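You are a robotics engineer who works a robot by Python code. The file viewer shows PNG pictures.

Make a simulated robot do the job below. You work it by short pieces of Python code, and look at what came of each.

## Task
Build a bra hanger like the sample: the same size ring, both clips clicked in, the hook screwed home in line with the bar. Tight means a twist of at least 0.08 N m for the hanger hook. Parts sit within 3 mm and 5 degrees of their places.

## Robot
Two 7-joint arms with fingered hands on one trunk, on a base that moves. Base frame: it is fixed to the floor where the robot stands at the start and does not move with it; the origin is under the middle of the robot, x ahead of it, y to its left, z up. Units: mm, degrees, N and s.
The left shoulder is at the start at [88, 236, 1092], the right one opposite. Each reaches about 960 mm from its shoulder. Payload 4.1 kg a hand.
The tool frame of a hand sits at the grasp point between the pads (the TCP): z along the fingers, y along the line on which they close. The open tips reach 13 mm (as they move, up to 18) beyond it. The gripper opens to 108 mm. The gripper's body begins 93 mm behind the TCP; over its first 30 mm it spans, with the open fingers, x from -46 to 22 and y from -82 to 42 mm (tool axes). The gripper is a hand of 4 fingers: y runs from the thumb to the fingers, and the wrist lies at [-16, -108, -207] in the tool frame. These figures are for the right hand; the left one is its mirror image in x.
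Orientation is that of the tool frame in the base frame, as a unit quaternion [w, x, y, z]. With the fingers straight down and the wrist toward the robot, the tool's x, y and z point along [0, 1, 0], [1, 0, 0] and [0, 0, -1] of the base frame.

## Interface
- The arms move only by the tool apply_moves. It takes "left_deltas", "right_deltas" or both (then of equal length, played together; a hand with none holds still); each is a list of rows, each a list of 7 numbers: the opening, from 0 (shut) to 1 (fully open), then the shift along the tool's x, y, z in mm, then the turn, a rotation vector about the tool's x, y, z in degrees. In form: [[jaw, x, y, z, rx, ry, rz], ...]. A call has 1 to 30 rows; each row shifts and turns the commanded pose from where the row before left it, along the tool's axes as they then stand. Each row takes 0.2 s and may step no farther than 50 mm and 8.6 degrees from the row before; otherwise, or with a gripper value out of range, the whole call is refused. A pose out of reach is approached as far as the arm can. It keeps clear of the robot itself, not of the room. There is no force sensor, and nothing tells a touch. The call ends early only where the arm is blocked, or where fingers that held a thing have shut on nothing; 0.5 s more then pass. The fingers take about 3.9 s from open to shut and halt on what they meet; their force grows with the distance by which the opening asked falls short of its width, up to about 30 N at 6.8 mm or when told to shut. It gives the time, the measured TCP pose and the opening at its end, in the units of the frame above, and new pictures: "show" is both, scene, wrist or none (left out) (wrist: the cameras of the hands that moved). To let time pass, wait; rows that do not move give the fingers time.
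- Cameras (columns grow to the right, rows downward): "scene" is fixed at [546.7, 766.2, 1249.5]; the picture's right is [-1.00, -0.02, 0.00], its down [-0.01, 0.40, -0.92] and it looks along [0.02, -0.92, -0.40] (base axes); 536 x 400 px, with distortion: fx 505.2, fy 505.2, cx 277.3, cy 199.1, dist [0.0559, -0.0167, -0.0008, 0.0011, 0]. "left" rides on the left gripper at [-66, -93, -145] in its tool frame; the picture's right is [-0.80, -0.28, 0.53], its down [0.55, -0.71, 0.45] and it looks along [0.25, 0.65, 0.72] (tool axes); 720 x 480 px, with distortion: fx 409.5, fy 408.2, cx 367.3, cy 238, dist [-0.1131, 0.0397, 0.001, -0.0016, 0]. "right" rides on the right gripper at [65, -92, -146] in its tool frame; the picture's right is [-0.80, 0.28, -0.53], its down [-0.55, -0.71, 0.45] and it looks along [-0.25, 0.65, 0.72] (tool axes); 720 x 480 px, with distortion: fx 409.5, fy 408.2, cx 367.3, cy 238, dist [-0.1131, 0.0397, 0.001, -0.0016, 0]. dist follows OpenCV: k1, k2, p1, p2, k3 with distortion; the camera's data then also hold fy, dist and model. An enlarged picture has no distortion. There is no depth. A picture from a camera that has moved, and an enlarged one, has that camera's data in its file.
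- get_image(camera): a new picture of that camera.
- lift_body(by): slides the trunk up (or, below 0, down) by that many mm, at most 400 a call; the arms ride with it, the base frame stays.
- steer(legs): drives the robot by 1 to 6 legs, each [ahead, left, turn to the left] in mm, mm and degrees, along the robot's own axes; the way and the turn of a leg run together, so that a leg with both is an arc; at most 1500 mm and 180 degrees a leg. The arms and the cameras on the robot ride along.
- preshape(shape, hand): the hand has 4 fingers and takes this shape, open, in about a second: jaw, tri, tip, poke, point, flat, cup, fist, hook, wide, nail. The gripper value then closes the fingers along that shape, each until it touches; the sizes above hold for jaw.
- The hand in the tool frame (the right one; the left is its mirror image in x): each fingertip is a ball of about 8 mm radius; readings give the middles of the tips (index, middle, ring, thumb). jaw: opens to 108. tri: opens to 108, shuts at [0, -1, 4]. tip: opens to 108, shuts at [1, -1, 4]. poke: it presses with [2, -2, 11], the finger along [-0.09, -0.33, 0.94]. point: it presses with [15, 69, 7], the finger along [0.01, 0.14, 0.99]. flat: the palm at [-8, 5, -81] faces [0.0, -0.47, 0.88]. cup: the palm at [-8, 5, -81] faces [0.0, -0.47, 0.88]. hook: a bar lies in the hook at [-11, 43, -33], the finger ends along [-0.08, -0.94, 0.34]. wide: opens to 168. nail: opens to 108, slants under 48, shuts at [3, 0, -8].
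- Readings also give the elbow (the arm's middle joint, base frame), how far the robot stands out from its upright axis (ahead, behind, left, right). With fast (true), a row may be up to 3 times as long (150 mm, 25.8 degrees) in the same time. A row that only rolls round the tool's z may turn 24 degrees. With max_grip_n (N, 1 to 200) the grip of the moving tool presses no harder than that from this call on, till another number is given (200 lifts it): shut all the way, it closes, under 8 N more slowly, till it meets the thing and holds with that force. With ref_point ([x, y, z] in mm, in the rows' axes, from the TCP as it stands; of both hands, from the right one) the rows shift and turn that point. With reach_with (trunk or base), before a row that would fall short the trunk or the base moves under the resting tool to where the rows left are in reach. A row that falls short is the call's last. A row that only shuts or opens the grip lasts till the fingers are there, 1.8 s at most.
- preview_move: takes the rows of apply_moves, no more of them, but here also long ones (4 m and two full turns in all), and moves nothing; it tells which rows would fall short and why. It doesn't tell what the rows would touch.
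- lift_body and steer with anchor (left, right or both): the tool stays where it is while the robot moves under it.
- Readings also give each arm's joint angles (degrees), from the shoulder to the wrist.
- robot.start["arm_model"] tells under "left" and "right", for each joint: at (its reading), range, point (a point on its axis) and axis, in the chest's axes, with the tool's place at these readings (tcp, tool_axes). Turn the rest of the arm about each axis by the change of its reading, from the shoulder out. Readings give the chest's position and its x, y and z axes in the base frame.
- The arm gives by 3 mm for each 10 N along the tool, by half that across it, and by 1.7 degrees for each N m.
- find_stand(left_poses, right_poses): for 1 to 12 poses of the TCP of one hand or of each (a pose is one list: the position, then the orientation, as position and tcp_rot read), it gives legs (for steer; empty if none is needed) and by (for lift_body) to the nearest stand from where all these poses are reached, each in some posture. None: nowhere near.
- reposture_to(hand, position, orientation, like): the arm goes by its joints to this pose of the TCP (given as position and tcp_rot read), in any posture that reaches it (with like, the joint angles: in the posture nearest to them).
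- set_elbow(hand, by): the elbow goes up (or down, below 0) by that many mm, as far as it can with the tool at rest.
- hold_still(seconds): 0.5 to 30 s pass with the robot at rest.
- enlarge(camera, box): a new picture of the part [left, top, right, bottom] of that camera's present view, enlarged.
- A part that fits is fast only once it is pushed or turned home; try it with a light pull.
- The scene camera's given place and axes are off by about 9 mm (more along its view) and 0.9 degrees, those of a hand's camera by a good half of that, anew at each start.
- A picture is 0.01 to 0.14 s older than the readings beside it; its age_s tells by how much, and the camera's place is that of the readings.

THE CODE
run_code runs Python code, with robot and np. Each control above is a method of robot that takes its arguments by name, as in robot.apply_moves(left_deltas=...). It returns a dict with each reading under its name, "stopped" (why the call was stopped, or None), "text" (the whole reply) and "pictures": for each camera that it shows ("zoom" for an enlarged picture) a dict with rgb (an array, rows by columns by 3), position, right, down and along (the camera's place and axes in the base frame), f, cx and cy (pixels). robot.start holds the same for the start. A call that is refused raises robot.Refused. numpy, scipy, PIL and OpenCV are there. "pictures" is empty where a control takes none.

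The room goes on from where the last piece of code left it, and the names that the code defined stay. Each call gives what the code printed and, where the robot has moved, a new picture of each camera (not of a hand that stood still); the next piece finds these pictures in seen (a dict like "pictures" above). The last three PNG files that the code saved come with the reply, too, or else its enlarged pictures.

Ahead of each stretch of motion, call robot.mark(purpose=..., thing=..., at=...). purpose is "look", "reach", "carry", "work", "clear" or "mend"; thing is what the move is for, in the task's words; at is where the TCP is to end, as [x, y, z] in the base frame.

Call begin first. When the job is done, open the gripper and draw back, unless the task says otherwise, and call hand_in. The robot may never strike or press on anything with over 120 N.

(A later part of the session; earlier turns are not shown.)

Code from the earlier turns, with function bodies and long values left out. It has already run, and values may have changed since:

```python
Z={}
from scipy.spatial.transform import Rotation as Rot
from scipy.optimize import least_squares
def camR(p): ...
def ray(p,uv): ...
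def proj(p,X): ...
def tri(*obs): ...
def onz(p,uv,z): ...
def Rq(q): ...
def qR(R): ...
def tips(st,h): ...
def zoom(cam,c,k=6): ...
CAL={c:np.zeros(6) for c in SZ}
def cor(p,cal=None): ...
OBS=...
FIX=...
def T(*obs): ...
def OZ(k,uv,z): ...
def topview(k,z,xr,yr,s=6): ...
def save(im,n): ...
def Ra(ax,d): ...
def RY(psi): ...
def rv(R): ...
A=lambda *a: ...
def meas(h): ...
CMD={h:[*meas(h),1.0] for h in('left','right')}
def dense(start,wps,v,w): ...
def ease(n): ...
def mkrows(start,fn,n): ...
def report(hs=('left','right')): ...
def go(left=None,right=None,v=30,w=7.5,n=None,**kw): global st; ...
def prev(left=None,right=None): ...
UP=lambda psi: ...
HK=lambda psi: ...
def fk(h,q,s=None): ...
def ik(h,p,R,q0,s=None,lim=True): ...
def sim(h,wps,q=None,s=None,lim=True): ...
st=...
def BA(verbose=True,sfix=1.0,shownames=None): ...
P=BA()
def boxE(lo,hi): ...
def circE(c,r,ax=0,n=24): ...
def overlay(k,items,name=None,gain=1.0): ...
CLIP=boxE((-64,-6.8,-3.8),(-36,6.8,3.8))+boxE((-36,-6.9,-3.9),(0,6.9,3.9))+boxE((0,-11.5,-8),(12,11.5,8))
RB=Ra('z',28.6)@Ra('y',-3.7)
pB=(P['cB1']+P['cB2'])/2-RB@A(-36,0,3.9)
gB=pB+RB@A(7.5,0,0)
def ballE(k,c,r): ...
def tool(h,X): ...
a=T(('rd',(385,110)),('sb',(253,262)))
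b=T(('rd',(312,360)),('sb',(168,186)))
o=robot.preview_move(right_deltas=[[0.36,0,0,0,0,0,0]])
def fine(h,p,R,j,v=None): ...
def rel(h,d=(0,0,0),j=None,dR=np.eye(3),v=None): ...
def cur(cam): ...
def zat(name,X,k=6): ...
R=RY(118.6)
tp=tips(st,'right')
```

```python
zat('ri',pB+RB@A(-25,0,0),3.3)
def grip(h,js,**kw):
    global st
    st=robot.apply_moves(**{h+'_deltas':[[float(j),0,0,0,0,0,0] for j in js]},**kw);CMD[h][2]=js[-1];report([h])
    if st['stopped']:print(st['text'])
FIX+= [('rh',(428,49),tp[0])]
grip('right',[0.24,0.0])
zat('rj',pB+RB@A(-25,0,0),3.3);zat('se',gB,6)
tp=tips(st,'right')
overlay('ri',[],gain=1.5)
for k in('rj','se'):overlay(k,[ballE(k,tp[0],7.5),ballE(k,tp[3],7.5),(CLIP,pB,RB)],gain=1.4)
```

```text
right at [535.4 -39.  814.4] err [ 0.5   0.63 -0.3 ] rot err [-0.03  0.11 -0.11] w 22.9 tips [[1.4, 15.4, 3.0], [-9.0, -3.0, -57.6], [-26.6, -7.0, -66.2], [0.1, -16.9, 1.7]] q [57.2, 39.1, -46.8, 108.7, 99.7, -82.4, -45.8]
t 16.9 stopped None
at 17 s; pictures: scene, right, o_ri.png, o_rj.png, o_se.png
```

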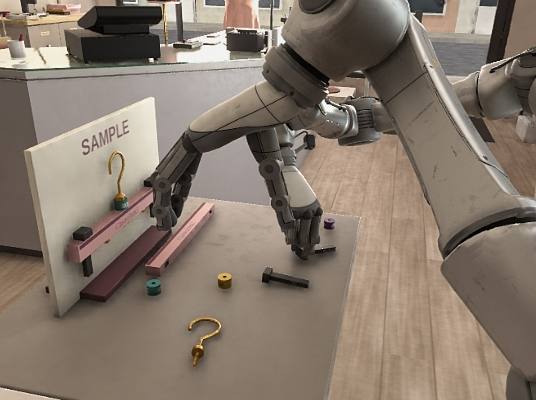

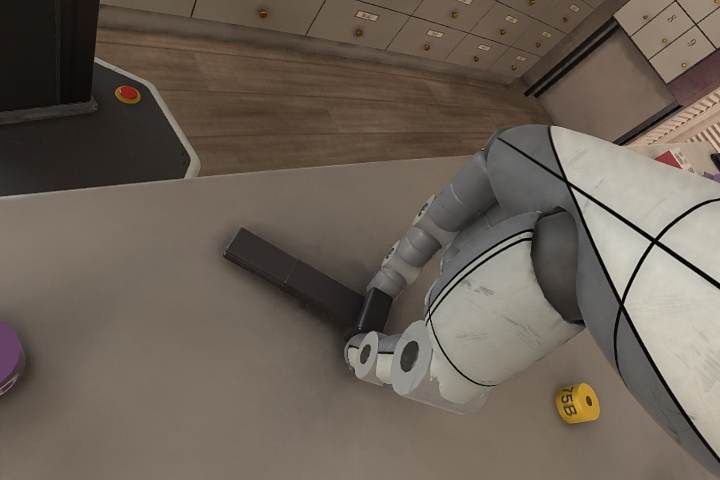

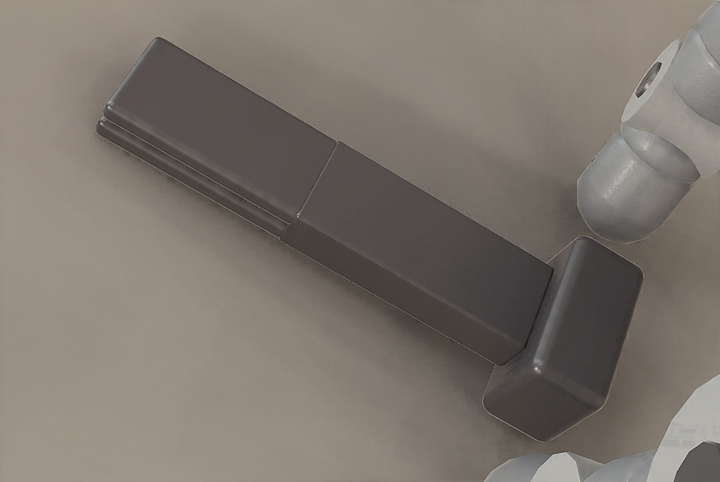

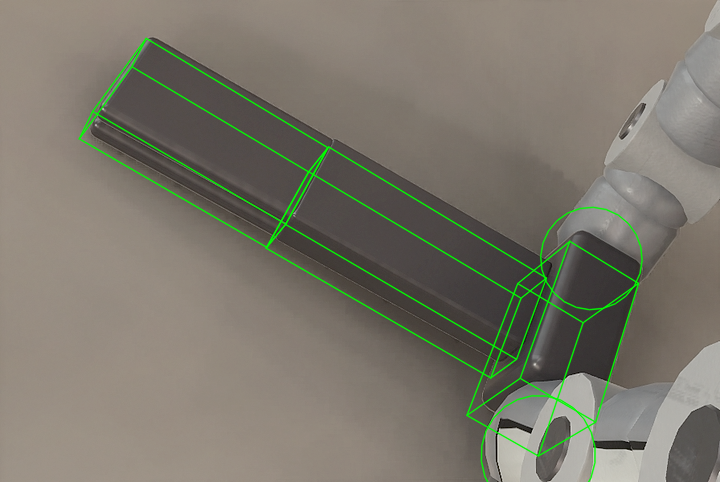

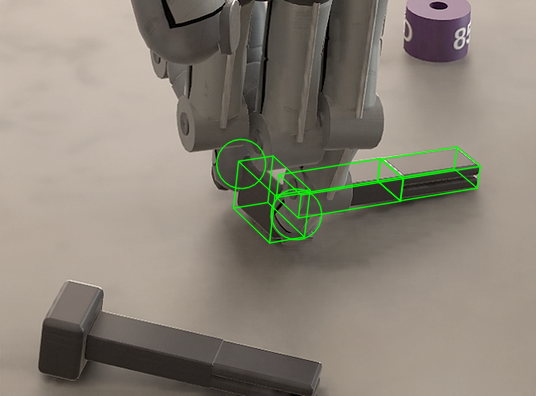

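```python
OBS['cB1'].append(('ri',(339,141)));OBS['cB2'].append(('ri',(298,217)));OBS['cB3'].append(('ri',(555,268)));OBS['cB4'].append(('ri',(524,347)))
OBS['cB3']=[o for o in OBS['cB3'] if o[0]!='s11']
YAW=-10.27;N_=Ra('z',YAW)@A(1,0,0);T_=Ra('z',YAW)@A(0,1,0)
NT=lambda n,t,z:n*N_+t*T_+A(0,0,z)
nt=lambda p:np.array(p)@Ra('z',YAW)
robot.mark(purpose='reach',thing='bar',at=[float(x) for x in NT(735,26,815)])
go(right=[rel('right',(3,-3,25),v=12),(NT(745,-105,850),RY(90+YAW),0)],left=[(NT(720,26,865),RY(YAW),0.7)],v=32)
```

```text
left at [ 712.  -104.   867.1] err [-1.1  -1.22  2.1 ] rot err [ 0.06 -0.25  0.13] w 73.9 tips [[-9.0, 44.8, 3.9], [10.3, 45.0, 3.9], [27.5, 45.7, 0.4], [5.4, -46.7, 2.2]] q [71.8, 15.4, -59.5, 86.6, 36.3, -86.5, 66.2]
right at [ 713.6 -236.3  850.6] err [-0.74 -0.16  0.6 ] rot err [-0.01 -0.11  0.17] w 20.5 tips [[1.4, 15.4, 3.0], [-9.3, -1.5, -63.7], [-26.9, -3.4, -70.5], [0.1, -16.9, 1.7]] q [58.6, 49.5, -38.1, 82.8, 96.4, -79.2, -42.9]
t 21.0 stopped None
at 21 s; pictures: scene, right, left
```

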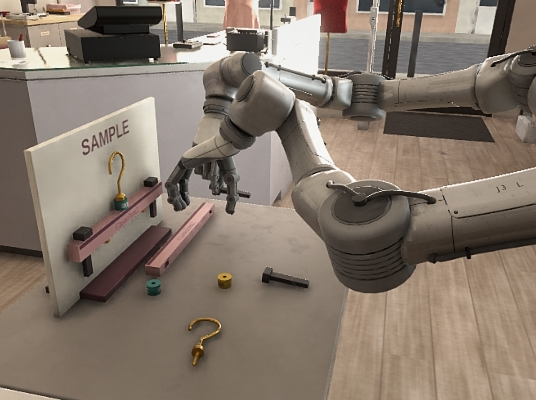

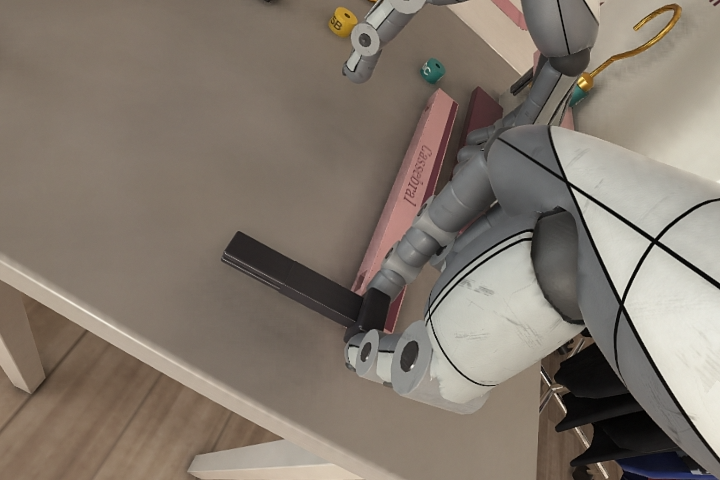

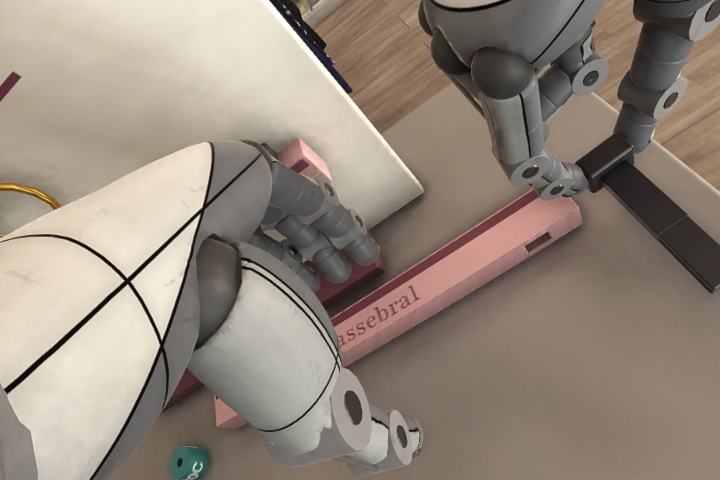

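```python
Z['la']=zoom('left',(550,228),6);Z['lb']=zoom('left',(210,440),6);Z['rk']=zoom('right',(450,88),6)
print(proj(cor(Z['la']),[P['bRnt'],P['bRnb']]),proj(cor(Z['lb']),[P['teal'],P['bLft'],P['bLnt'],P['bLnb']]),proj(cor(Z['rk']),[P['teal'],P['bLft'],P['bLnt']]))
```

```text
[[516.92  93.32]
 [550.84 183.81]] [[188.   353.44]
 [396.69 -56.2 ]
 [403.54 136.01]
 [511.79 149.63]] [[281.84 108.47]
 [396.7  333.67]
 [287.84 238.63]]
at 21 s; pictures: 070_zoom.png, 071_zoom.png, 072_zoom.png
```

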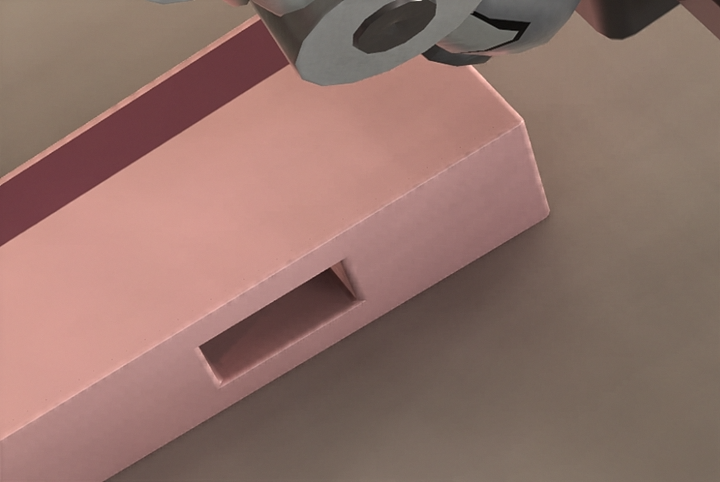

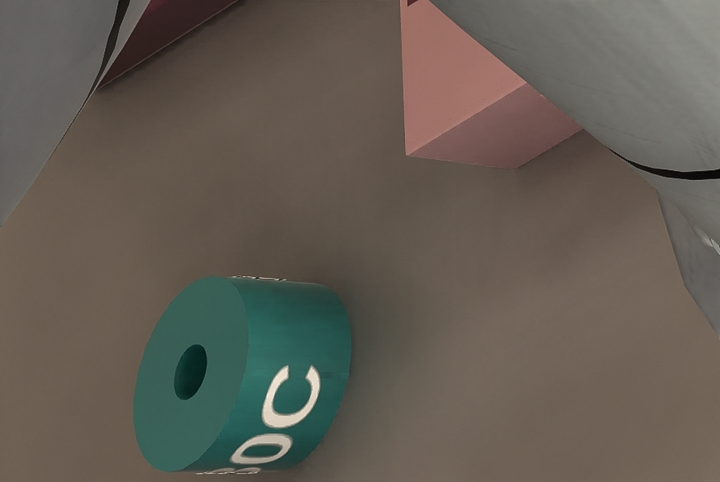

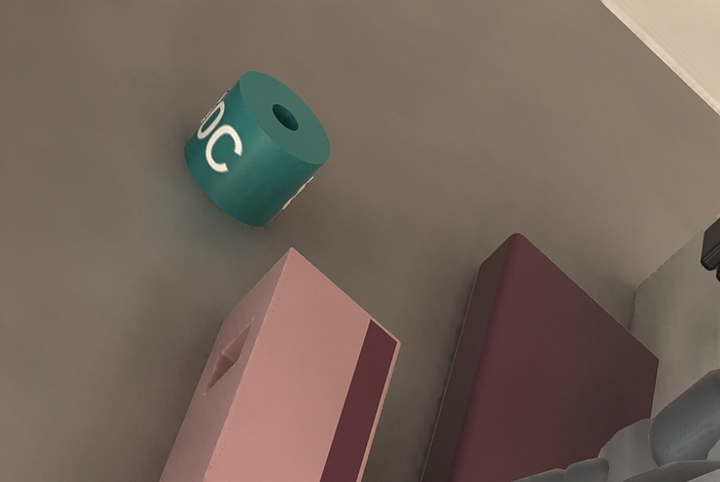

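```python
Z['lc']=zoom('left',(650,215),2.9);Z['ld']=zoom('left',(350,265),6);Z['sg']=zoom('scene',(195,200),4)
tpL=tips(st,'left');stA=st
overlay('lc',[],gain=1.5)
for k in('ld','sg'):overlay(k,[ballE(k,x,7.5) for x in tpL],gain=1.3)
Z['rl']=zoom('right',(305,285),3.3)
```

```text
at 21 s; pictures: o_lc.png, o_ld.png, o_sg.png
```

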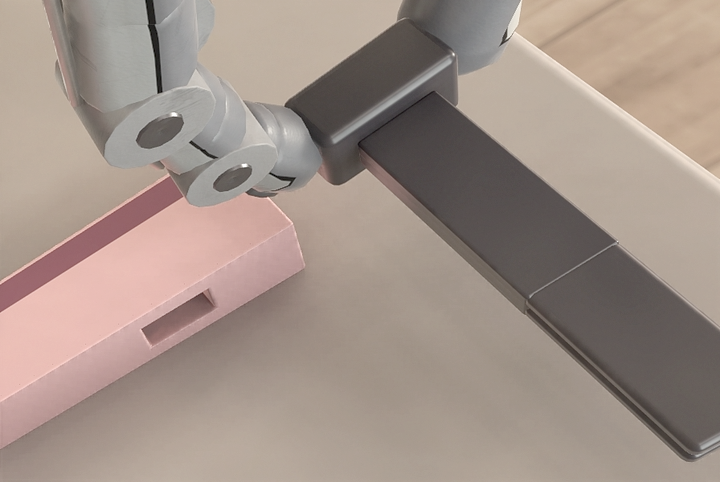

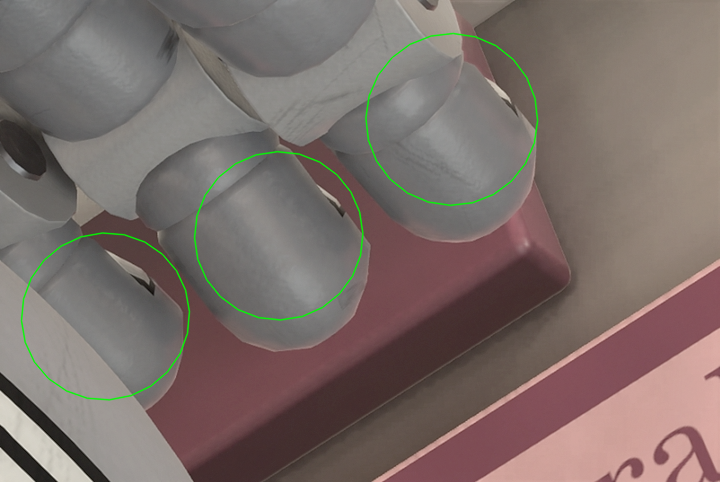

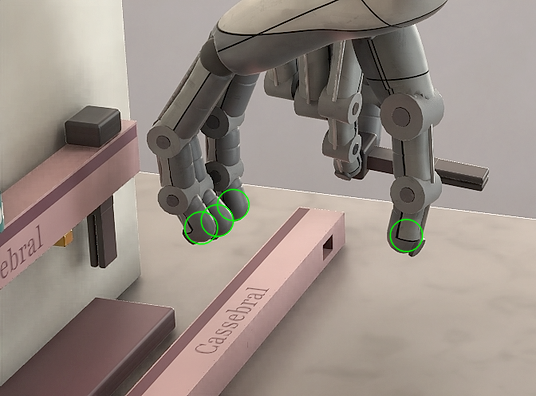

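```python
OBS['bRnt'].append(('la',(524,122)));OBS['bRnb'].append(('la',(550,214)))
OBS['teal']+=[('lb',(190.5,372)),('rk',(285.5,117.5))];OBS['bLnt']+=[('lb',(406,156)),('rk',(292,247))];OBS['bLnb'].append(('lb',(515,168)));OBS['bLft'].append(('rk',(401,343)))
OBS['g1']=[('la',(196,346)),('r4',(316,256)),('s7',(321,149))]
OBS['g2']=[('la',(344,257)),('r4',(378,311)),('s7',(337,130))]
OBS['g3']=[('la',(366,299)),('r4',(358,337)),('s7',(338,154))]
OBS['g4']=[('la',(221,386)),('r4',(297,282)),('s7',(322,172))]
FIX+=[('ld',(458,162),tpL[0]),('ld',(288,272),tpL[1])]
P=BA(sfix=1.5)
overlay('rl',[],gain=1.5)
```

```text
fix rf [ 1.39 -0.09]
fix rf [2.06 0.16]
fix rf [1.87 0.77]
fix lf [0.07 0.85]
fix lf [-0.6   1.71]
fix lf [-0.33  1.71]
fix s11 [1.   0.29]
fix s7 [0.94 0.42]
fix st [-1.75  1.3 ]
fix sa [-0.29  0.36]
fix rh [-0.05  0.88]
fix ld [-0.48 -1.96]
fix ld [-0.74 -1.46]
{'scene': array([-7.57, -6.89, 10.57,  0.14, -0.4 , -1.72]), 'left': array([-6.88, -5.83, -2.14, -0.17,  0.35,  0.16]), 'right': array([-5.01,  2.  , -1.88,  0.53,  0.18, -0.25])} [1.41 1.1  1.63 0.06 0.08 0.1  0.87 0.77 0.63 0.16 0.16 0.08 0.7  0.71 0.64 0.12 0.12 0.09] 40.3193986570568
[[-0.01  0.29 -0.05 -0.06  0.    0.03]
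 [ 0.03 -0.37  0.05  0.06  0.02 -0.02]
 [-0.07 -0.05  0.05 -0.03 -0.01  0.03]
 [ 0.17  0.05  0.13 -0.01  0.04 -0.01]
 [-0.19  0.21 -0.08 -0.03 -0.02 -0.  ]
 [-0.16 -0.26 -0.06  0.08 -0.04 -0.03]]
teal [763.64  90.03 816.63] [0.6  0.75 0.68]
yel [656.62  62.89 816.56] [0.49 0.65 0.67]
pur [ 477.28 -164.3   816.59] [0.35 0.35 0.67]
bLft [790.81  42.15 818.32] [0.62 0.74 0.72]
bLnt [765.43  46.67 818.44] [0.58 0.72 0.71]
bLnb [765.54  46.6  800.6 ] [0.61 0.73 0.74]
bLfb [790.46  42.42 800.69] [0.68 0.8  0.77]
bRft [ 742.27 -222.44  818.26] [0.6  0.63 0.76]
bRnt [ 716.62 -217.94  818.29] [0.55 0.57 0.75]
bRnb [ 716.5  -218.17  800.74] [0.55 0.58 0.77]
sLft [851.06 134.7  901.23] [0.9  0.82 0.83]
sLfb [851.88 134.63 875.14] [0.89 0.82 0.84]
sLbt [868.71 131.61 901.46] [0.93 0.84 0.84]
h1 [761.87  28.25 814.69] [0.6  0.71 0.74]
h2 [759.14  12.96 814.47] [0.59 0.7  0.75]
h3 [759.27  12.86 805.26] [0.6  0.71 0.75]
h4 [762.    28.26 805.21] [0.6  0.72 0.75]
cB1 [493.72 -53.41 810.48] [0.33 0.43 0.69]
cB2 [500.11 -65.29 810.08] [0.33 0.42 0.69]
hktip [667.61 258.76 809.93] [0.71 0.75 0.85]
hkend [688.71 183.99 805.18] [0.67 0.73 0.83]
cB3 [524.51 -36.69 813.55] [0.37 0.61 1.06]
cB4 [530.91 -48.84 813.78] [0.38 0.6  1.12]
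g1 [ 722.71 -184.18  814.45] [0.56 0.56 0.81]
g2 [ 719.67 -199.51  814.85] [0.56 0.56 0.82]
g3 [ 719.54 -199.67  805.49] [0.56 0.57 0.83]
g4 [ 722.45 -184.21  805.52] [0.56 0.56 0.82]
at 21 s; pictures: o_rl.png
```

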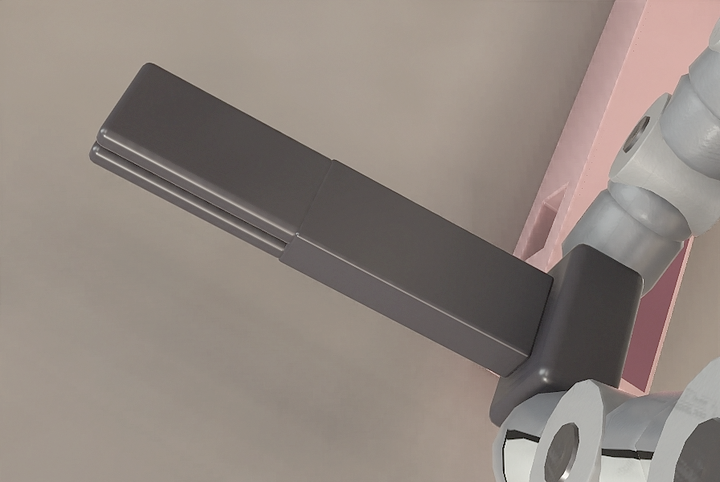

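```python
print('foot',nt(OZ('ld',(569,288),801.2)),nt(OZ('ld',(263,481),801.2)),nt(T(('ld',(526,245)),('sg',(174,310)))[0]))
print('bar',nt(P['bLft']),nt(P['bRft']),nt(P['bLnt']),nt(P['bRnt']))
print('sample',nt(T(('r5',(492,243)),('sg',(137,122)))[0]),nt(T(('r5',(448,320)),('sg',(139,174)))[0]))
print('tips',nt(tpL))
print('held clip',[nt(T(('lc',a),('rl',b))[0]) for a,b in[((527,297),(334,159)),((619,243),(296,234)),((358,144),(554,279)),((434,91),(529,355))]])
```

```text
foot [789.26  31.88 801.2 ] [790.14  76.52 801.2 ] [790.27  31.38 810.79]
bar [770.62 182.47 818.32] [770.03 -86.54 818.26] [744.84 182.38 818.44] [743.99 -86.69 818.29]
sample [810.77  15.15 900.78] [811.63  15.53 874.13]
tips [[763.97  15.72 863.37]
 [764.13  35.02 863.4 ]
 [764.77  52.21 866.94]
 [672.43  29.9  864.72]]
held clip [array([699.23, -97.19, 842.79]), array([ 699.4 , -110.75,  843.33]), array([734.81, -96.15, 845.97]), array([ 734.92, -109.63,  847.03])]
at 21 s; pictures: none, as the robot has not moved
```

```python
R=RY(YAW)
go(left=[fine('left',NT(734.5,27,836),R,0.7,v=14),fine('left',NT(735,27,821),R,0.7,v=8),fine('left',NT(735,27,814.8),R,0.66,v=5)])
Z['sh']=zoom('scene',(185,225),4);Z['le']=zoom('left',(365,275),5)
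```

```text
left at [ 727.8 -103.4  815.9] err [-1.34 -0.14  3.2 ] rot err [ 0.04 -0.41  0.26] w 70.8 tips [[-7.2, 43.4, 3.7], [10.7, 42.5, 3.8], [26.7, 44.4, 0.5], [4.7, -43.6, 1.3]] q [69.5, 14.1, -62.8, 80.7, 34.1, -79.8, 65.7]
t 22.9 stopped None
at 23 s; pictures: scene, left, 078_zoom.png, 079_zoom.png
```

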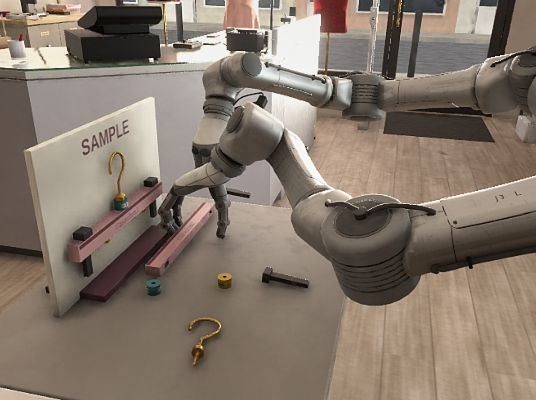

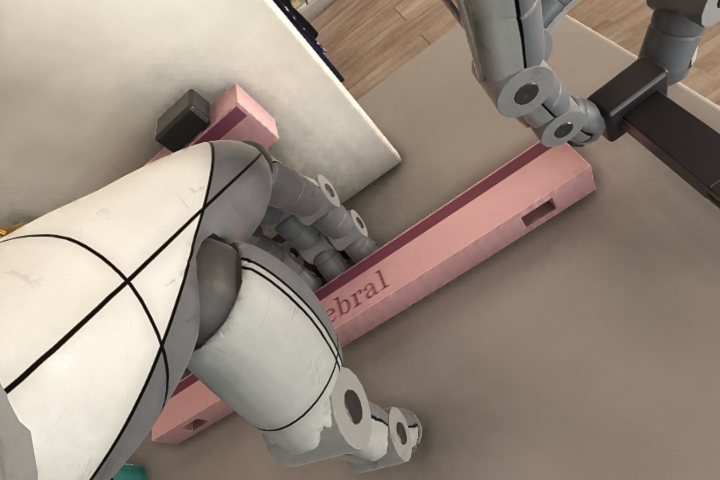

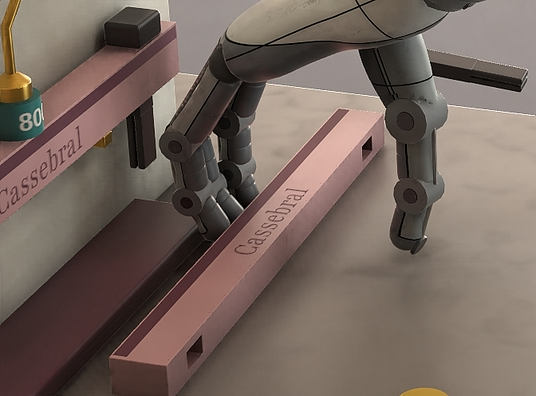

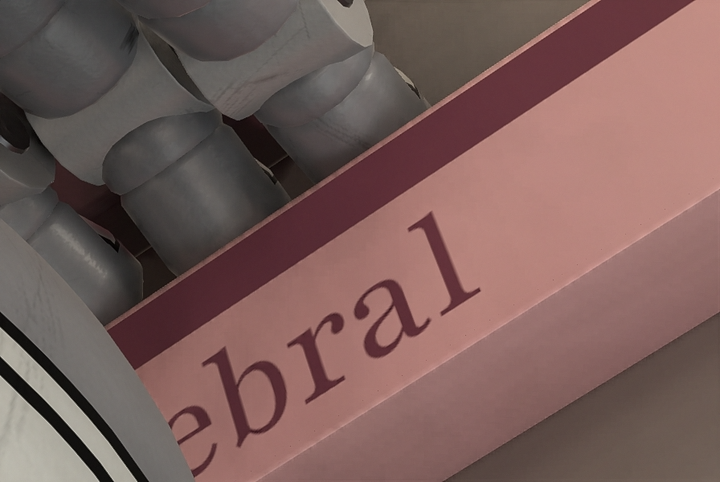

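```python
go(left=[rel('left',(0,0,-1.8),j=0.5),rel('left',(0,0,-1.8),j=0.25)],n=10)
grip('left',[0.0])
Z['si']=zoom('scene',(200,230),4);Z['lg']=zoom('left',(365,325),3.5)
```

```text
left at [ 728.9 -105.   813.2] err [-0.24 -1.74  2.3 ] rot err [ 0.12 -0.5   0.26] w 27.9 tips [[-9.3, 19.6, 2.9], [9.2, 23.4, 3.1], [27.2, 23.7, 0.1], [0.0, -16.6, 2.5]] q [69.3, 14.1, -62.9, 80.8, 34.0, -79.7, 65.8]
t 26.8 stopped None
left at [ 728.9 -105.   813.4] err [-0.24 -1.74  2.5 ] rot err [ 0.12 -0.5   0.26] w 24.4 tips [[-9.3, 19.3, 3.7], [9.4, 22.4, 4.0], [27.2, 23.7, 0.1], [0.2, -15.0, 1.8]] q [69.3, 14.1, -62.8, 80.8, 34.0, -79.7, 65.8]
t 27.5 stopped None
at 27 s; pictures: scene, left, 083_zoom.png, 084_zoom.png
```

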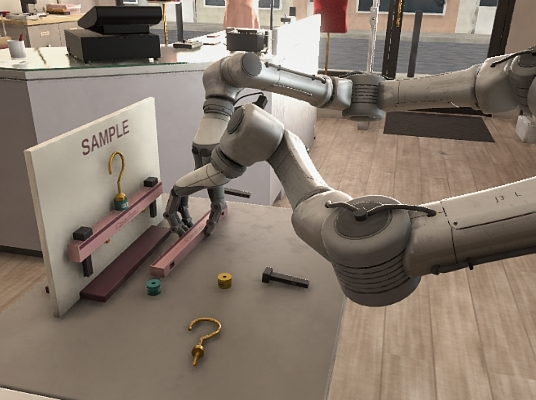

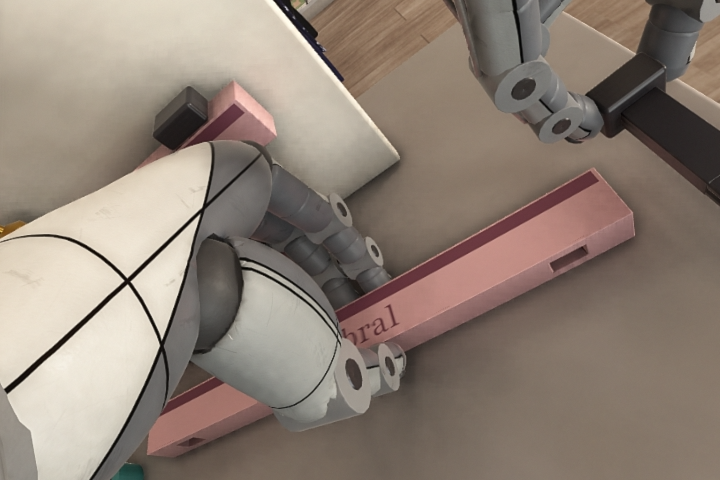

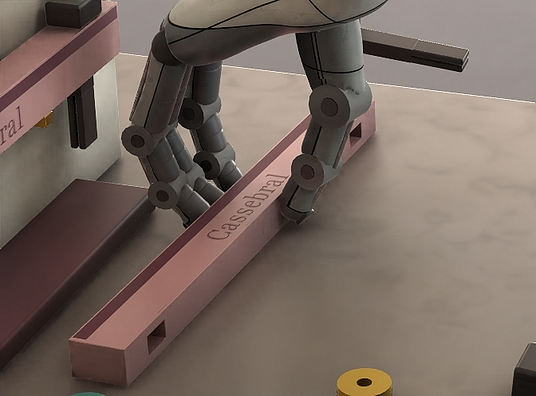

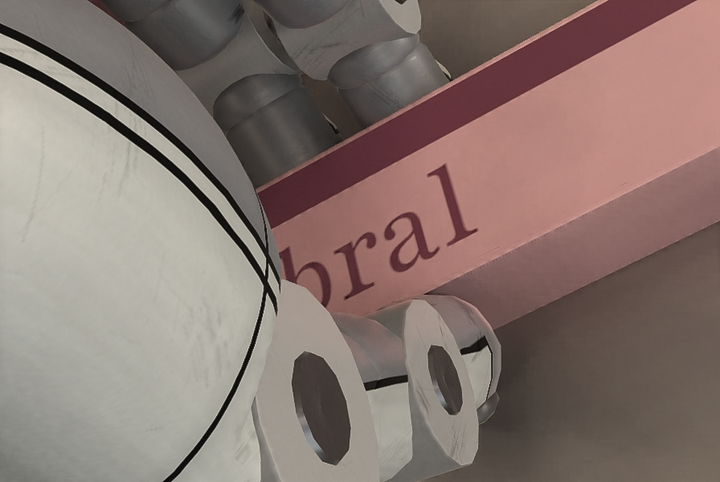

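```python
BL=134.7
BAR=boxE((-26,-BL,-9),(0,BL,9))+boxE((-26,100.3,-4.6),(0,115.8,4.6))+boxE((-26,-115.8,-4.6),(0,-100.3,4.6))+circE((0,0,0),2.5)
def fit(obs,p0,R0_,sp=10,sr=10,verbose=True):
    cc={k:cor(Z[k]) for k in {o[0] for o in obs}}
    def res(x,pri=True):
        p=p0+x[:3];R=Rot.from_rotvec(np.radians(x[3:])).as_matrix()@R0_;r=[]
        for o in obs:
            q=cc[o[0]];X=p+R@np.array(o[2],float);s=((X-q['position'])@q['along'])/q['f']
            if len(o)==3: r+=list((proj(q,X)-o[1])*s)
            else:
                a=proj(q,X);b=proj(q,p+R@np.array(o[3],float));d=(b-a)/np.linalg.norm(b-a);e=np.array(o[1])-a;r.append((d[0]*e[1]-d[1]*e[0])*s)
        return np.r_[np.array(r)/0.3,x[:3]/sp,x[3:]/sr] if pri else np.array(r)
    o=least_squares(res,np.zeros(6));x=o.x
    p=p0+x[:3];R=Rot.from_rotvec(np.radians(x[3:])).as_matrix()@R0_
    if verbose: print('fit p',p,'nt',nt(p),'ypr',Rot.from_matrix(R).as_euler('ZYX',degrees=True),'sd',np.sqrt(np.diag(np.linalg.inv(o.jac.T@o.jac))),'res',res(x,False))
    return p,R
def keep(name):
    cam={'s':'scene','l':'left','r':'right'}[name[0]];Z[name]=dict(seen[cam],cam=cam)
keep('lh')
pb,Rb=fit([('lh',(594,168),(0,-BL,9)),('lh',(633,213),(-26,-BL,9)),('lh',(634,235),(-26,-BL,-9)),('lh',(147,454),(-26,BL,9)),('si',(70,341),(0,BL,9)),('si',(124,349),(-26,BL,9)),('si',(127,386),(-26,BL,-9))],NT(750,48,809.5),Ra('z',YAW))
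def inhand(h,p,R): m,M=meas(h);return (p-m)@M,M.T@R
def held(h,g): m,M=meas(h);return m+M@g[0],M@g[1]
def tcpfor(g,p,R): M=R@g[1].T;return np.array(p)-M@g[0],M
gbar=inhand('left',pb,Rb);print(gbar)
```

```text
fit p [750.81 -87.82 807.14] nt [754.44  47.44 807.14] ypr [-13.85   2.98   0.76] sd [0.25 0.24 0.53 0.22 0.62 0.11] res [-0.31  0.37 -0.12 -0.53  0.54  0.22  1.27  1.87 -1.46 -0.46 -0.49 -0.65  0.14 -0.19]
(array([20.75, 18.52,  6.37]), array([[-0.06,  1.  , -0.01],
       [ 1.  ,  0.07,  0.06],
       [ 0.06, -0.01, -1.  ]]))
at 27 s; pictures: none, as the robot has not moved
```

```python
Z['li']=zoom('left',(595,222),4);Z['lj']=zoom('left',(180,430),6);Z['rm']=zoom('right',(420,100),6)
print(Z['li']['position'],Z['lh']['position'],Z['lg']['position'])
```

```text
[ 626.  -153.4  959.4] [ 626.  -153.4  959.4] [ 626.  -153.4  959.4]
at 27 s; pictures: 086_zoom.png, 087_zoom.png, 088_zoom.png
```

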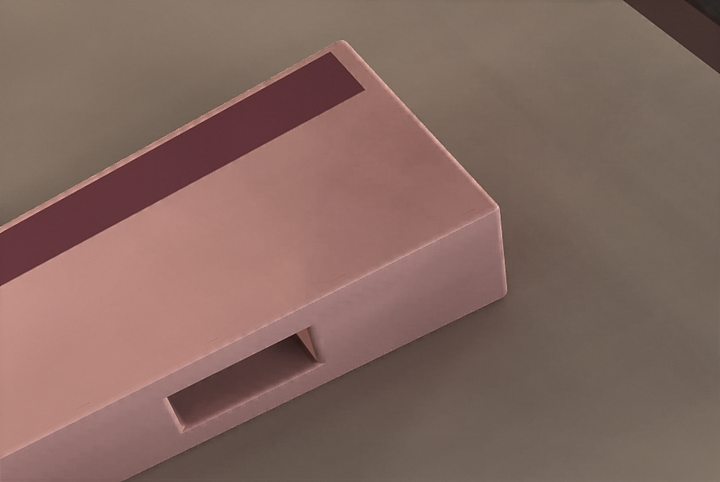

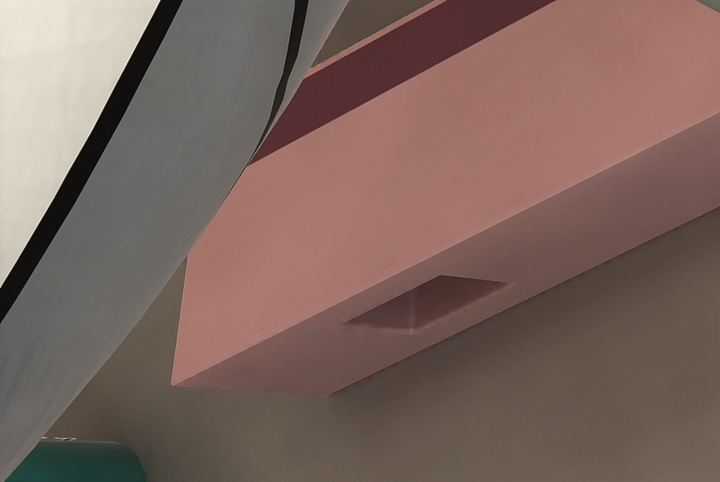

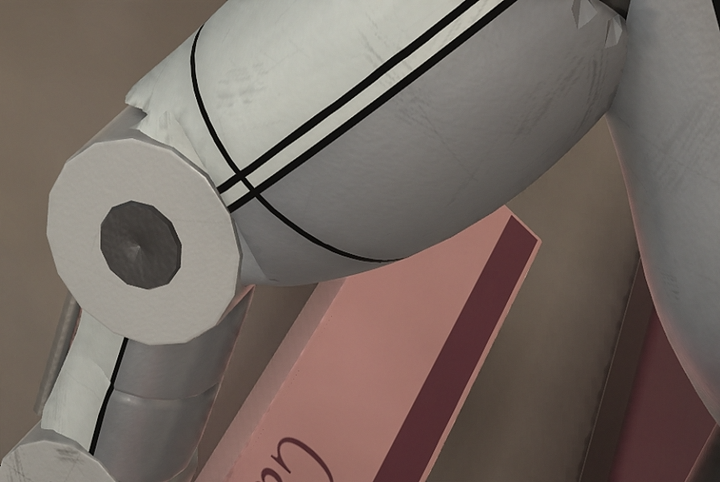

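```python
pb,Rb=fit([('li',(342,38),(0,-BL,9)),('li',(498,206),(-26,-BL,9)),('li',(507,294),(-26,-BL,-9)),('lj',(171,385),(-26,BL,9)),('lj',(330,396),(-26,BL,-9)),('rm',(542,240),(0,BL,9)),('si',(70,341),(0,BL,9)),('si',(124,349),(-26,BL,9)),('si',(127,386),(-26,BL,-9))],NT(750,48,809.5),Ra('z',YAW))
gbar=inhand('left',pb,Rb);print(gbar)
for k in('li','lj','si'):overlay(k,[(BAR,pb,Rb)])
```

```text
fit p [751.01 -87.82 807.8 ] nt [754.64  47.48 807.8 ] ypr [-13.96   2.01   0.7 ] sd [0.19 0.17 0.41 0.19 0.46 0.1 ] res [ 0.    0.4   0.12 -0.29  0.13 -0.19  1.26  1.46  0.88  1.83  0.46  0.13 -1.79 -0.93 -0.79 -0.71 -0.42 -0.3 ]
(array([20.79, 18.72,  5.71]), array([[-0.07,  1.  , -0.01],
       [ 1.  ,  0.07,  0.04],
       [ 0.04, -0.01, -1.  ]]))
at 27 s; pictures: o_li.png, o_lj.png, o_si.png
```

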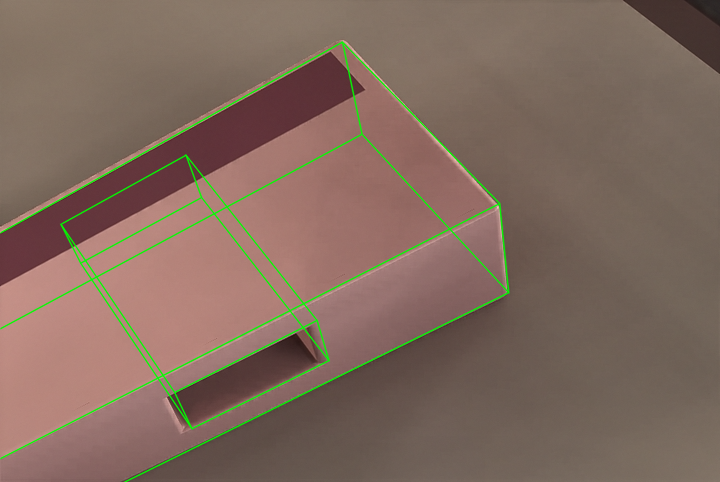

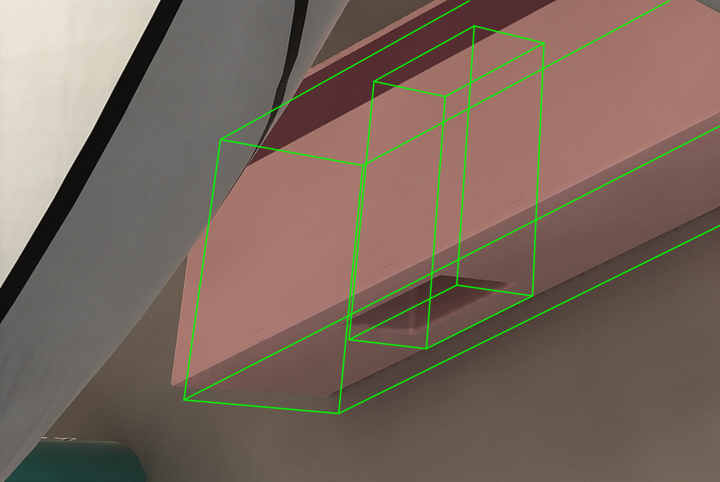

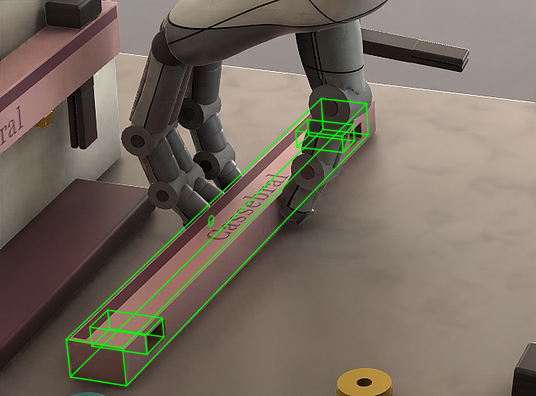

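```python
def mfit(objs,obs,sp=1.2,sr=0.25,verbose=True,s0=0.25):
    # objs: name->(p,R,sigma_p,sigma_r); obs: (obj,img,uv,pt[,pt2]); obj None = world point
    global DC
    on=list(objs);key=lambda k:(Z[k]['cam'],)+tuple(np.round(Z[k]['position'],0))
    grp=sorted({key(o[1]) for o in obs});n=6*len(on)
    def un(x): return {m:(objs[m][0]+x[6*i:6*i+3],Rot.from_rotvec(np.radians(x[6*i+3:6*i+6])).as_matrix()@objs[m][1]) for i,m in enumerate(on)},dict(zip(grp,x[n:].reshape(-1,6)))
    sig=np.concatenate([np.r_[np.ones(3)*objs[m][2],np.ones(3)*objs[m][3]] for m in on]+[np.r_[[sp]*3,[sr]*3] if g[0]!='scene' else np.r_[[.5]*3,[.03]*3] for g in grp])
    def res(x,pri=True):
        O,G=un(x);O[None]=(np.zeros(3),np.eye(3));cc={k:cor(Z[k],{Z[k]['cam']:CAL[Z[k]['cam']]+G[key(k)]}) for k in {o[1] for o in obs}};r=[]
        for o in obs:
            p,R=O[o[0]];q=cc[o[1]];X=p+R@np.array(o[3],float);s=((X-q['position'])@q['along'])/q['f']
            if len(o)==4: r+=list((proj(q,X)-o[2])*s)
            else:
                a=proj(q,X);b=proj(q,p+R@np.array(o[4],float));d=(b-a)/np.linalg.norm(b-a);e=np.array(o[2])-a;r.append((d[0]*e[1]-d[1]*e[0])*s)
        return np.r_[np.array(r)/s0,x/sig] if pri else np.array(r)
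    o=least_squares(res,np.zeros(len(sig)));O,G=un(o.x);DC.update(G)
    if verbose:
        sd=np.sqrt(np.diag(np.linalg.inv(o.jac.T@o.jac)))
        for i,m in enumerate(on):print(m,'p',O[m][0],'nt',nt(O[m][0]),'ypr',Rot.from_matrix(O[m][1]).as_euler('ZYX',degrees=True),'sd',sd[6*i:6*i+6])
        for g in grp:print(g[0],G[g])
        print('res',res(o.x,False))
    return O
DC={}
_cor=cor
def cor(p,cal=None):
    if cal is None: cal={p['cam']:CAL[p['cam']]+DC.get((p['cam'],)+tuple(np.round(p['position'],0)),0)}
    return _cor(p,cal)
ob=[('li',(342,38),(0,-BL,9)),('li',(498,206),(-26,-BL,9)),('li',(507,294),(-26,-BL,-9)),('lj',(171,385),(-26,BL,9)),('lj',(330,396),(-26,BL,-9)),('rm',(542,240),(0,BL,9)),('si',(70,341),(0,BL,9)),('si',(124,349),(-26,BL,9)),('si',(127,386),(-26,BL,-9)),('si',(376,102),(-26,-BL,9)),('si',(377,132),(-26,-BL,-9))]
O=mfit({'bar':(NT(750,48,809.6),Ra('z',YAW),10,10)},[('bar',)+o for o in ob])
pb,Rb=O['bar'];gbar=inhand('left',pb,Rb);print(gbar)
```

```text
bar p [748.66 -88.04 808.5 ] nt [752.37  46.85 808.5 ] ypr [-14.95   1.62   0.14] sd [0.64 1.17 0.81 0.14 0.45 0.07]
left [ 1.56  1.31 -0.86 -0.1   0.3   0.21]
right [-0.02  0.22  0.08 -0.07 -0.01  0.01]
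scene [-0.33 -0.12 -0.15  0.01 -0.03  0.  ]
res [-0.08 -0.    0.06  0.02  0.09  0.06  0.16 -0.05 -0.16  0.03 -0.    0.01 -0.62 -0.49  0.15  0.1   0.49  0.4  -0.14 -0.27  0.04  0.23]
(array([20.16, 16.45,  5.01]), array([[-0.08,  1.  , -0.  ],
       [ 1.  ,  0.08,  0.03],
       [ 0.03, -0.  , -1.  ]]))
at 27 s; pictures: none, as the robot has not moved
```

```python
p,R=tcpfor((gbar[0],meas('left')[1].T@Ra('z',-14.95)),NT(665,15,808.5),Ra('z',YAW))
robot.mark(purpose='carry',thing='bar',at=[float(x) for x in p])
e=fine('left',p,R,0);s=CMD['left'][0]
go(left=[(s+0.12*(e[0]-s)+A(0,0,5),CMD['left'][1],0),(s+0.85*(e[0]-s)+A(0,0,5),e[1],0),e],v=14)
```

```text
left at [ 637.  -122.1  813.4] err [-1.94 -1.53  2.5 ] rot err [-0.25 -0.39 -0.28] w 23.9 tips [[-6.5, 20.8, 4.0], [9.4, 21.3, 4.4], [26.7, 23.2, 0.3], [-0.6, -16.0, 1.6]] q [65.1, 13.1, -64.3, 96.8, 28.7, -94.1, 78.4]
t 29.6 stopped None
at 30 s; pictures: scene, left
```

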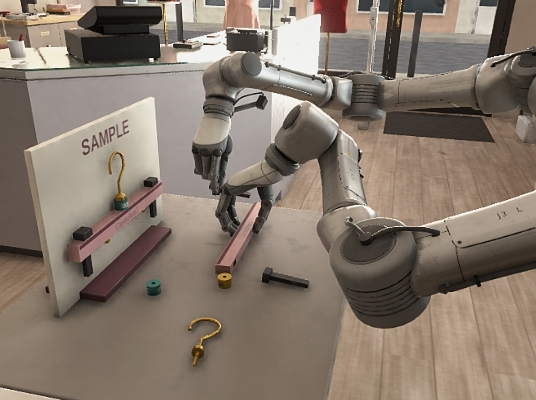

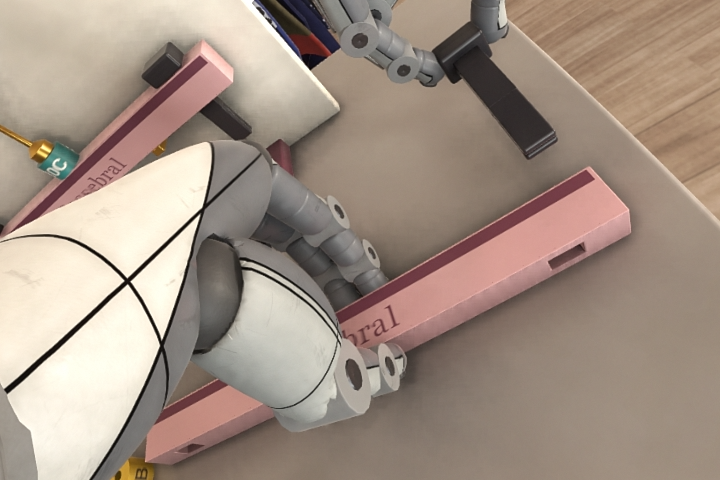

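```python
def show(*ks,gain=1.5):
    for k in ks: overlay(k,[],gain=gain)
Z['lk']=zoom('left',(555,180),2.4);Z['rn']=zoom('right',(255,320),2.4);Z['sj']=zoom('scene',(235,232),4)
show('lk','rn','sj')
```

```text
at 30 s; pictures: o_lk.png, o_rn.png, o_sj.png
```

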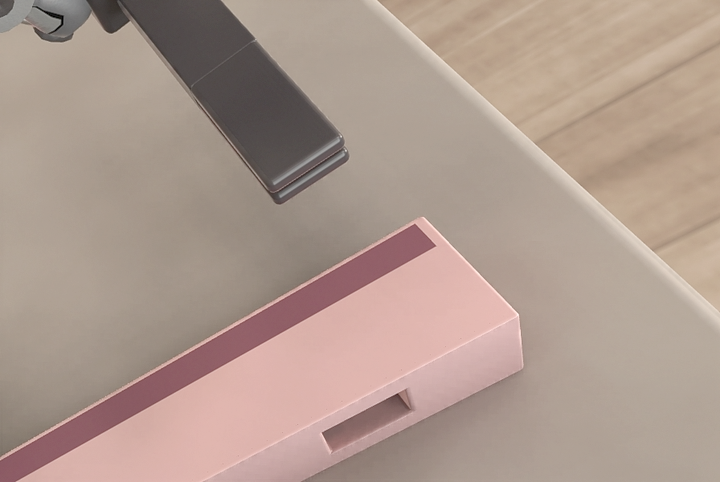

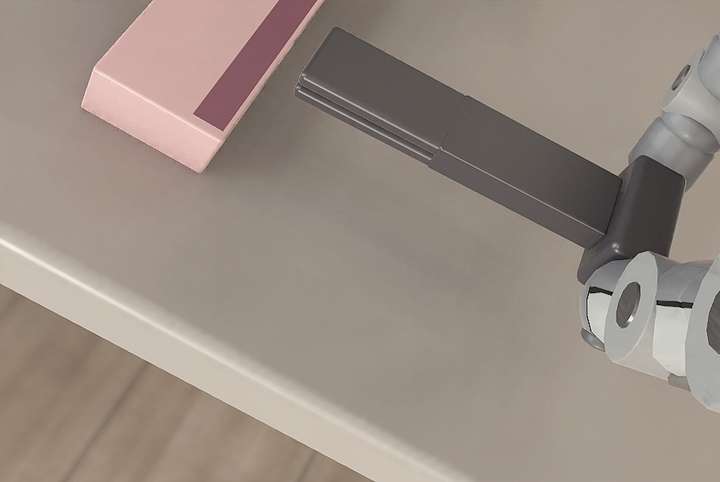

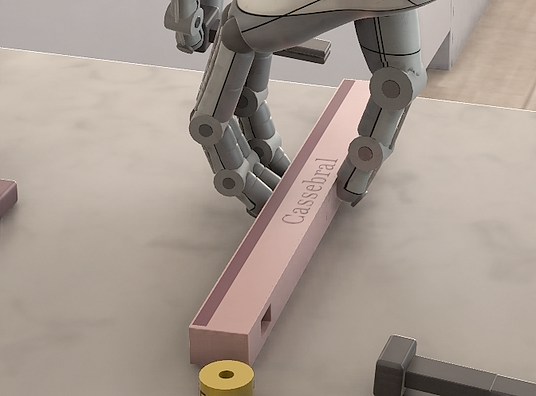

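```python
CW,CT=6.8,3.9
J1,J2,H1,H2=(-36,CW,CT),(-36,-CW,CT),(0,CW,CT),(0,-CW,CT)
J2b,H2b,J1b,H1b=(-36,-CW,-CT),(0,-CW,-CT),(-36,CW,-CT),(0,CW,-CT)
ob=[('bar','lk',(422,215),(0,-BL,9)),('bar','lk',(518,315),(-26,-BL,9)),('bar','lk',(524,369),(-26,-BL,-9)),('bar','lk',(0,456),(0,-BL,9),(0,0,9)),
('bar','rn',(221,141),(0,-BL,9)),('bar','rn',(95,68),(-26,-BL,9)),('bar','rn',(81,106),(-26,-BL,-9)),('bar','rn',(201,174),(0,-BL,-9)),
('bar','sj',(190,329),(0,BL,9)),('bar','sj',(248,335),(-26,BL,9)),('bar','sj',(344,79),(0,-BL,9)),
('clip','lk',(191,87),J1),('clip','lk',(256,41),J2),('clip','rl',(334,159),J1),('clip','rl',(296,234),J2),('clip','rl',(554,279),H1),('clip','rl',(529,355),H2),('clip','rl',(279,259),J2b),
('clip','lc',(527,297),J1),('clip','lc',(619,243),J2),('clip','lc',(358,144),H1),('clip','lc',(434,91),H2),
('clip','lk',(272,190),(-63.5,6.5,3.5)),('clip','lk',(345,137),(-63.5,-6.5,3.5)),('clip','rl',(147,61),(-63.5,6.5,3.5)),('clip','rl',(101,130),(-63.5,-6.5,3.5))]
O=mfit({'bar':(NT(665,15,809.6),Ra('z',YAW),10,10),'clip':(NT(735,-103,842),Ra('z',YAW),10,10)},ob)
pb,Rb=O['bar'];pc,Rc=O['clip'];gclip=inhand('right',pc,Rc);print(gclip)
for k in('lk','rn','sj'):overlay(k,[(BAR,pb,Rb),(CLIP,pc,Rc)],gain=1.4)
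```

```text
bar p [ 655.66 -103.57  808.11] nt [663.62  14.99 808.11] ypr [-9.2   1.27 -0.14] sd [0.56 0.85 0.72 0.1  0.48 0.07]
clip p [ 704.37 -233.15  843.31] nt [ 734.65 -103.84  843.31] ypr [-8.47 -5.64 -3.77] sd [0.59 0.84 0.71 1.01 0.45 0.26]
left [ 0.43  0.08  0.41 -0.2   0.16 -0.01]
left [-0.22 -0.14 -1.27  0.05  0.04 -0.09]
right [-0.75  0.   -0.09  0.02 -0.09 -0.05]
scene [-0.23  0.06 -0.06 -0.   -0.01  0.  ]
res [-0.05  0.04  0.18  0.08  0.05 -0.04  0.07  0.4   0.2  -0.12 -0.14 -0.11 -0.07  0.04 -0.01 -0.35 -0.11  0.31  0.1  -0.02  0.02  0.06  0.39  0.27 -0.03 -0.27
 -0.19 -0.12 -0.19  0.06 -0.15  0.23  0.17 -0.42  0.08  0.2   0.26 -0.01 -0.04 -0.11 -0.14 -0.09 -0.09 -0.17 -0.66 -0.35  0.17  0.17  0.18  0.12  0.12]
(array([9.65, 1.48, 7.38]), array([[-0.99,  0.02,  0.1 ],
       [ 0.03,  1.  ,  0.06],
       [-0.1 ,  0.07, -0.99]]))
at 30 s; pictures: o_lk.png, o_rn.png, o_sj.png
```

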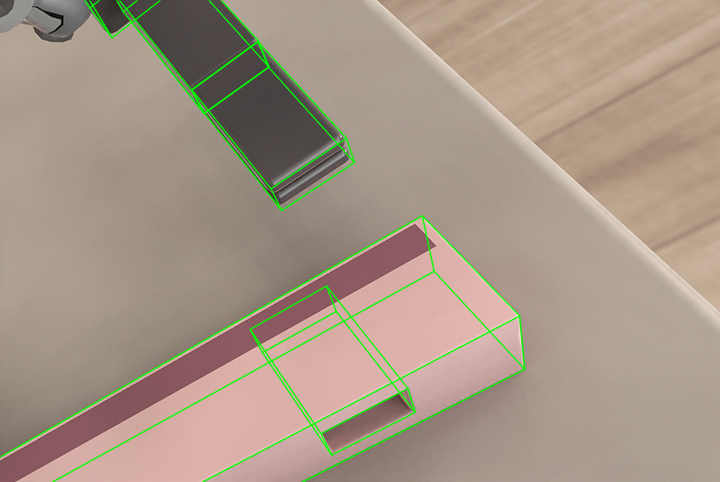

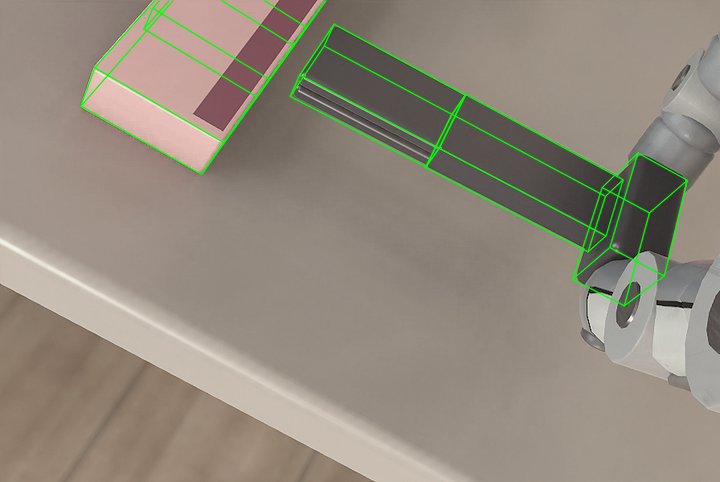

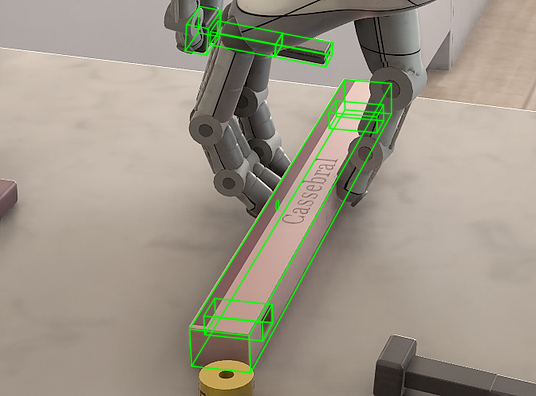

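```python
Rc2=Rot.from_euler('ZYX',[-8.47,-5.4,-2.5],degrees=True).as_matrix();gclip=inhand('right',pc,Rc2)
Rt=Ra('z',-9.2)@Ra('y',0.3)
hole=pb+Rb@A(0,-108.05,0)
p,R=tcpfor(gclip,hole+Rt@A(67,0,0.3),Rt)
robot.mark(purpose='carry',thing='clip',at=[float(x) for x in tcpfor(gclip,hole,Rt)[0]])
go(right=[fine('right',p,R,0)],v=9)
Z['ll']=zoom('left',(535,185),2.4);Z['ro']=zoom('right',(245,280),2.4);Z['sk']=zoom('scene',(235,215),6)
pc,Rc=held('right',gclip)
show('ll','ro','sk')
```

```text
right at [ 715.1 -225.9  813.8] err [-0.   -1.47 -0.15] rot err [-0.12 -0.01 -0.14] w 20.4 tips [[1.4, 15.4, 3.0], [-9.3, -1.5, -63.7], [-26.9, -3.4, -70.5], [0.1, -16.9, 1.7]] q [58.0, 45.4, -38.1, 74.9, 98.9, -80.2, -45.4]
t 31.3 stopped None
at 31 s; pictures: scene, right, o_ll.png, o_ro.png, o_sk.png
```

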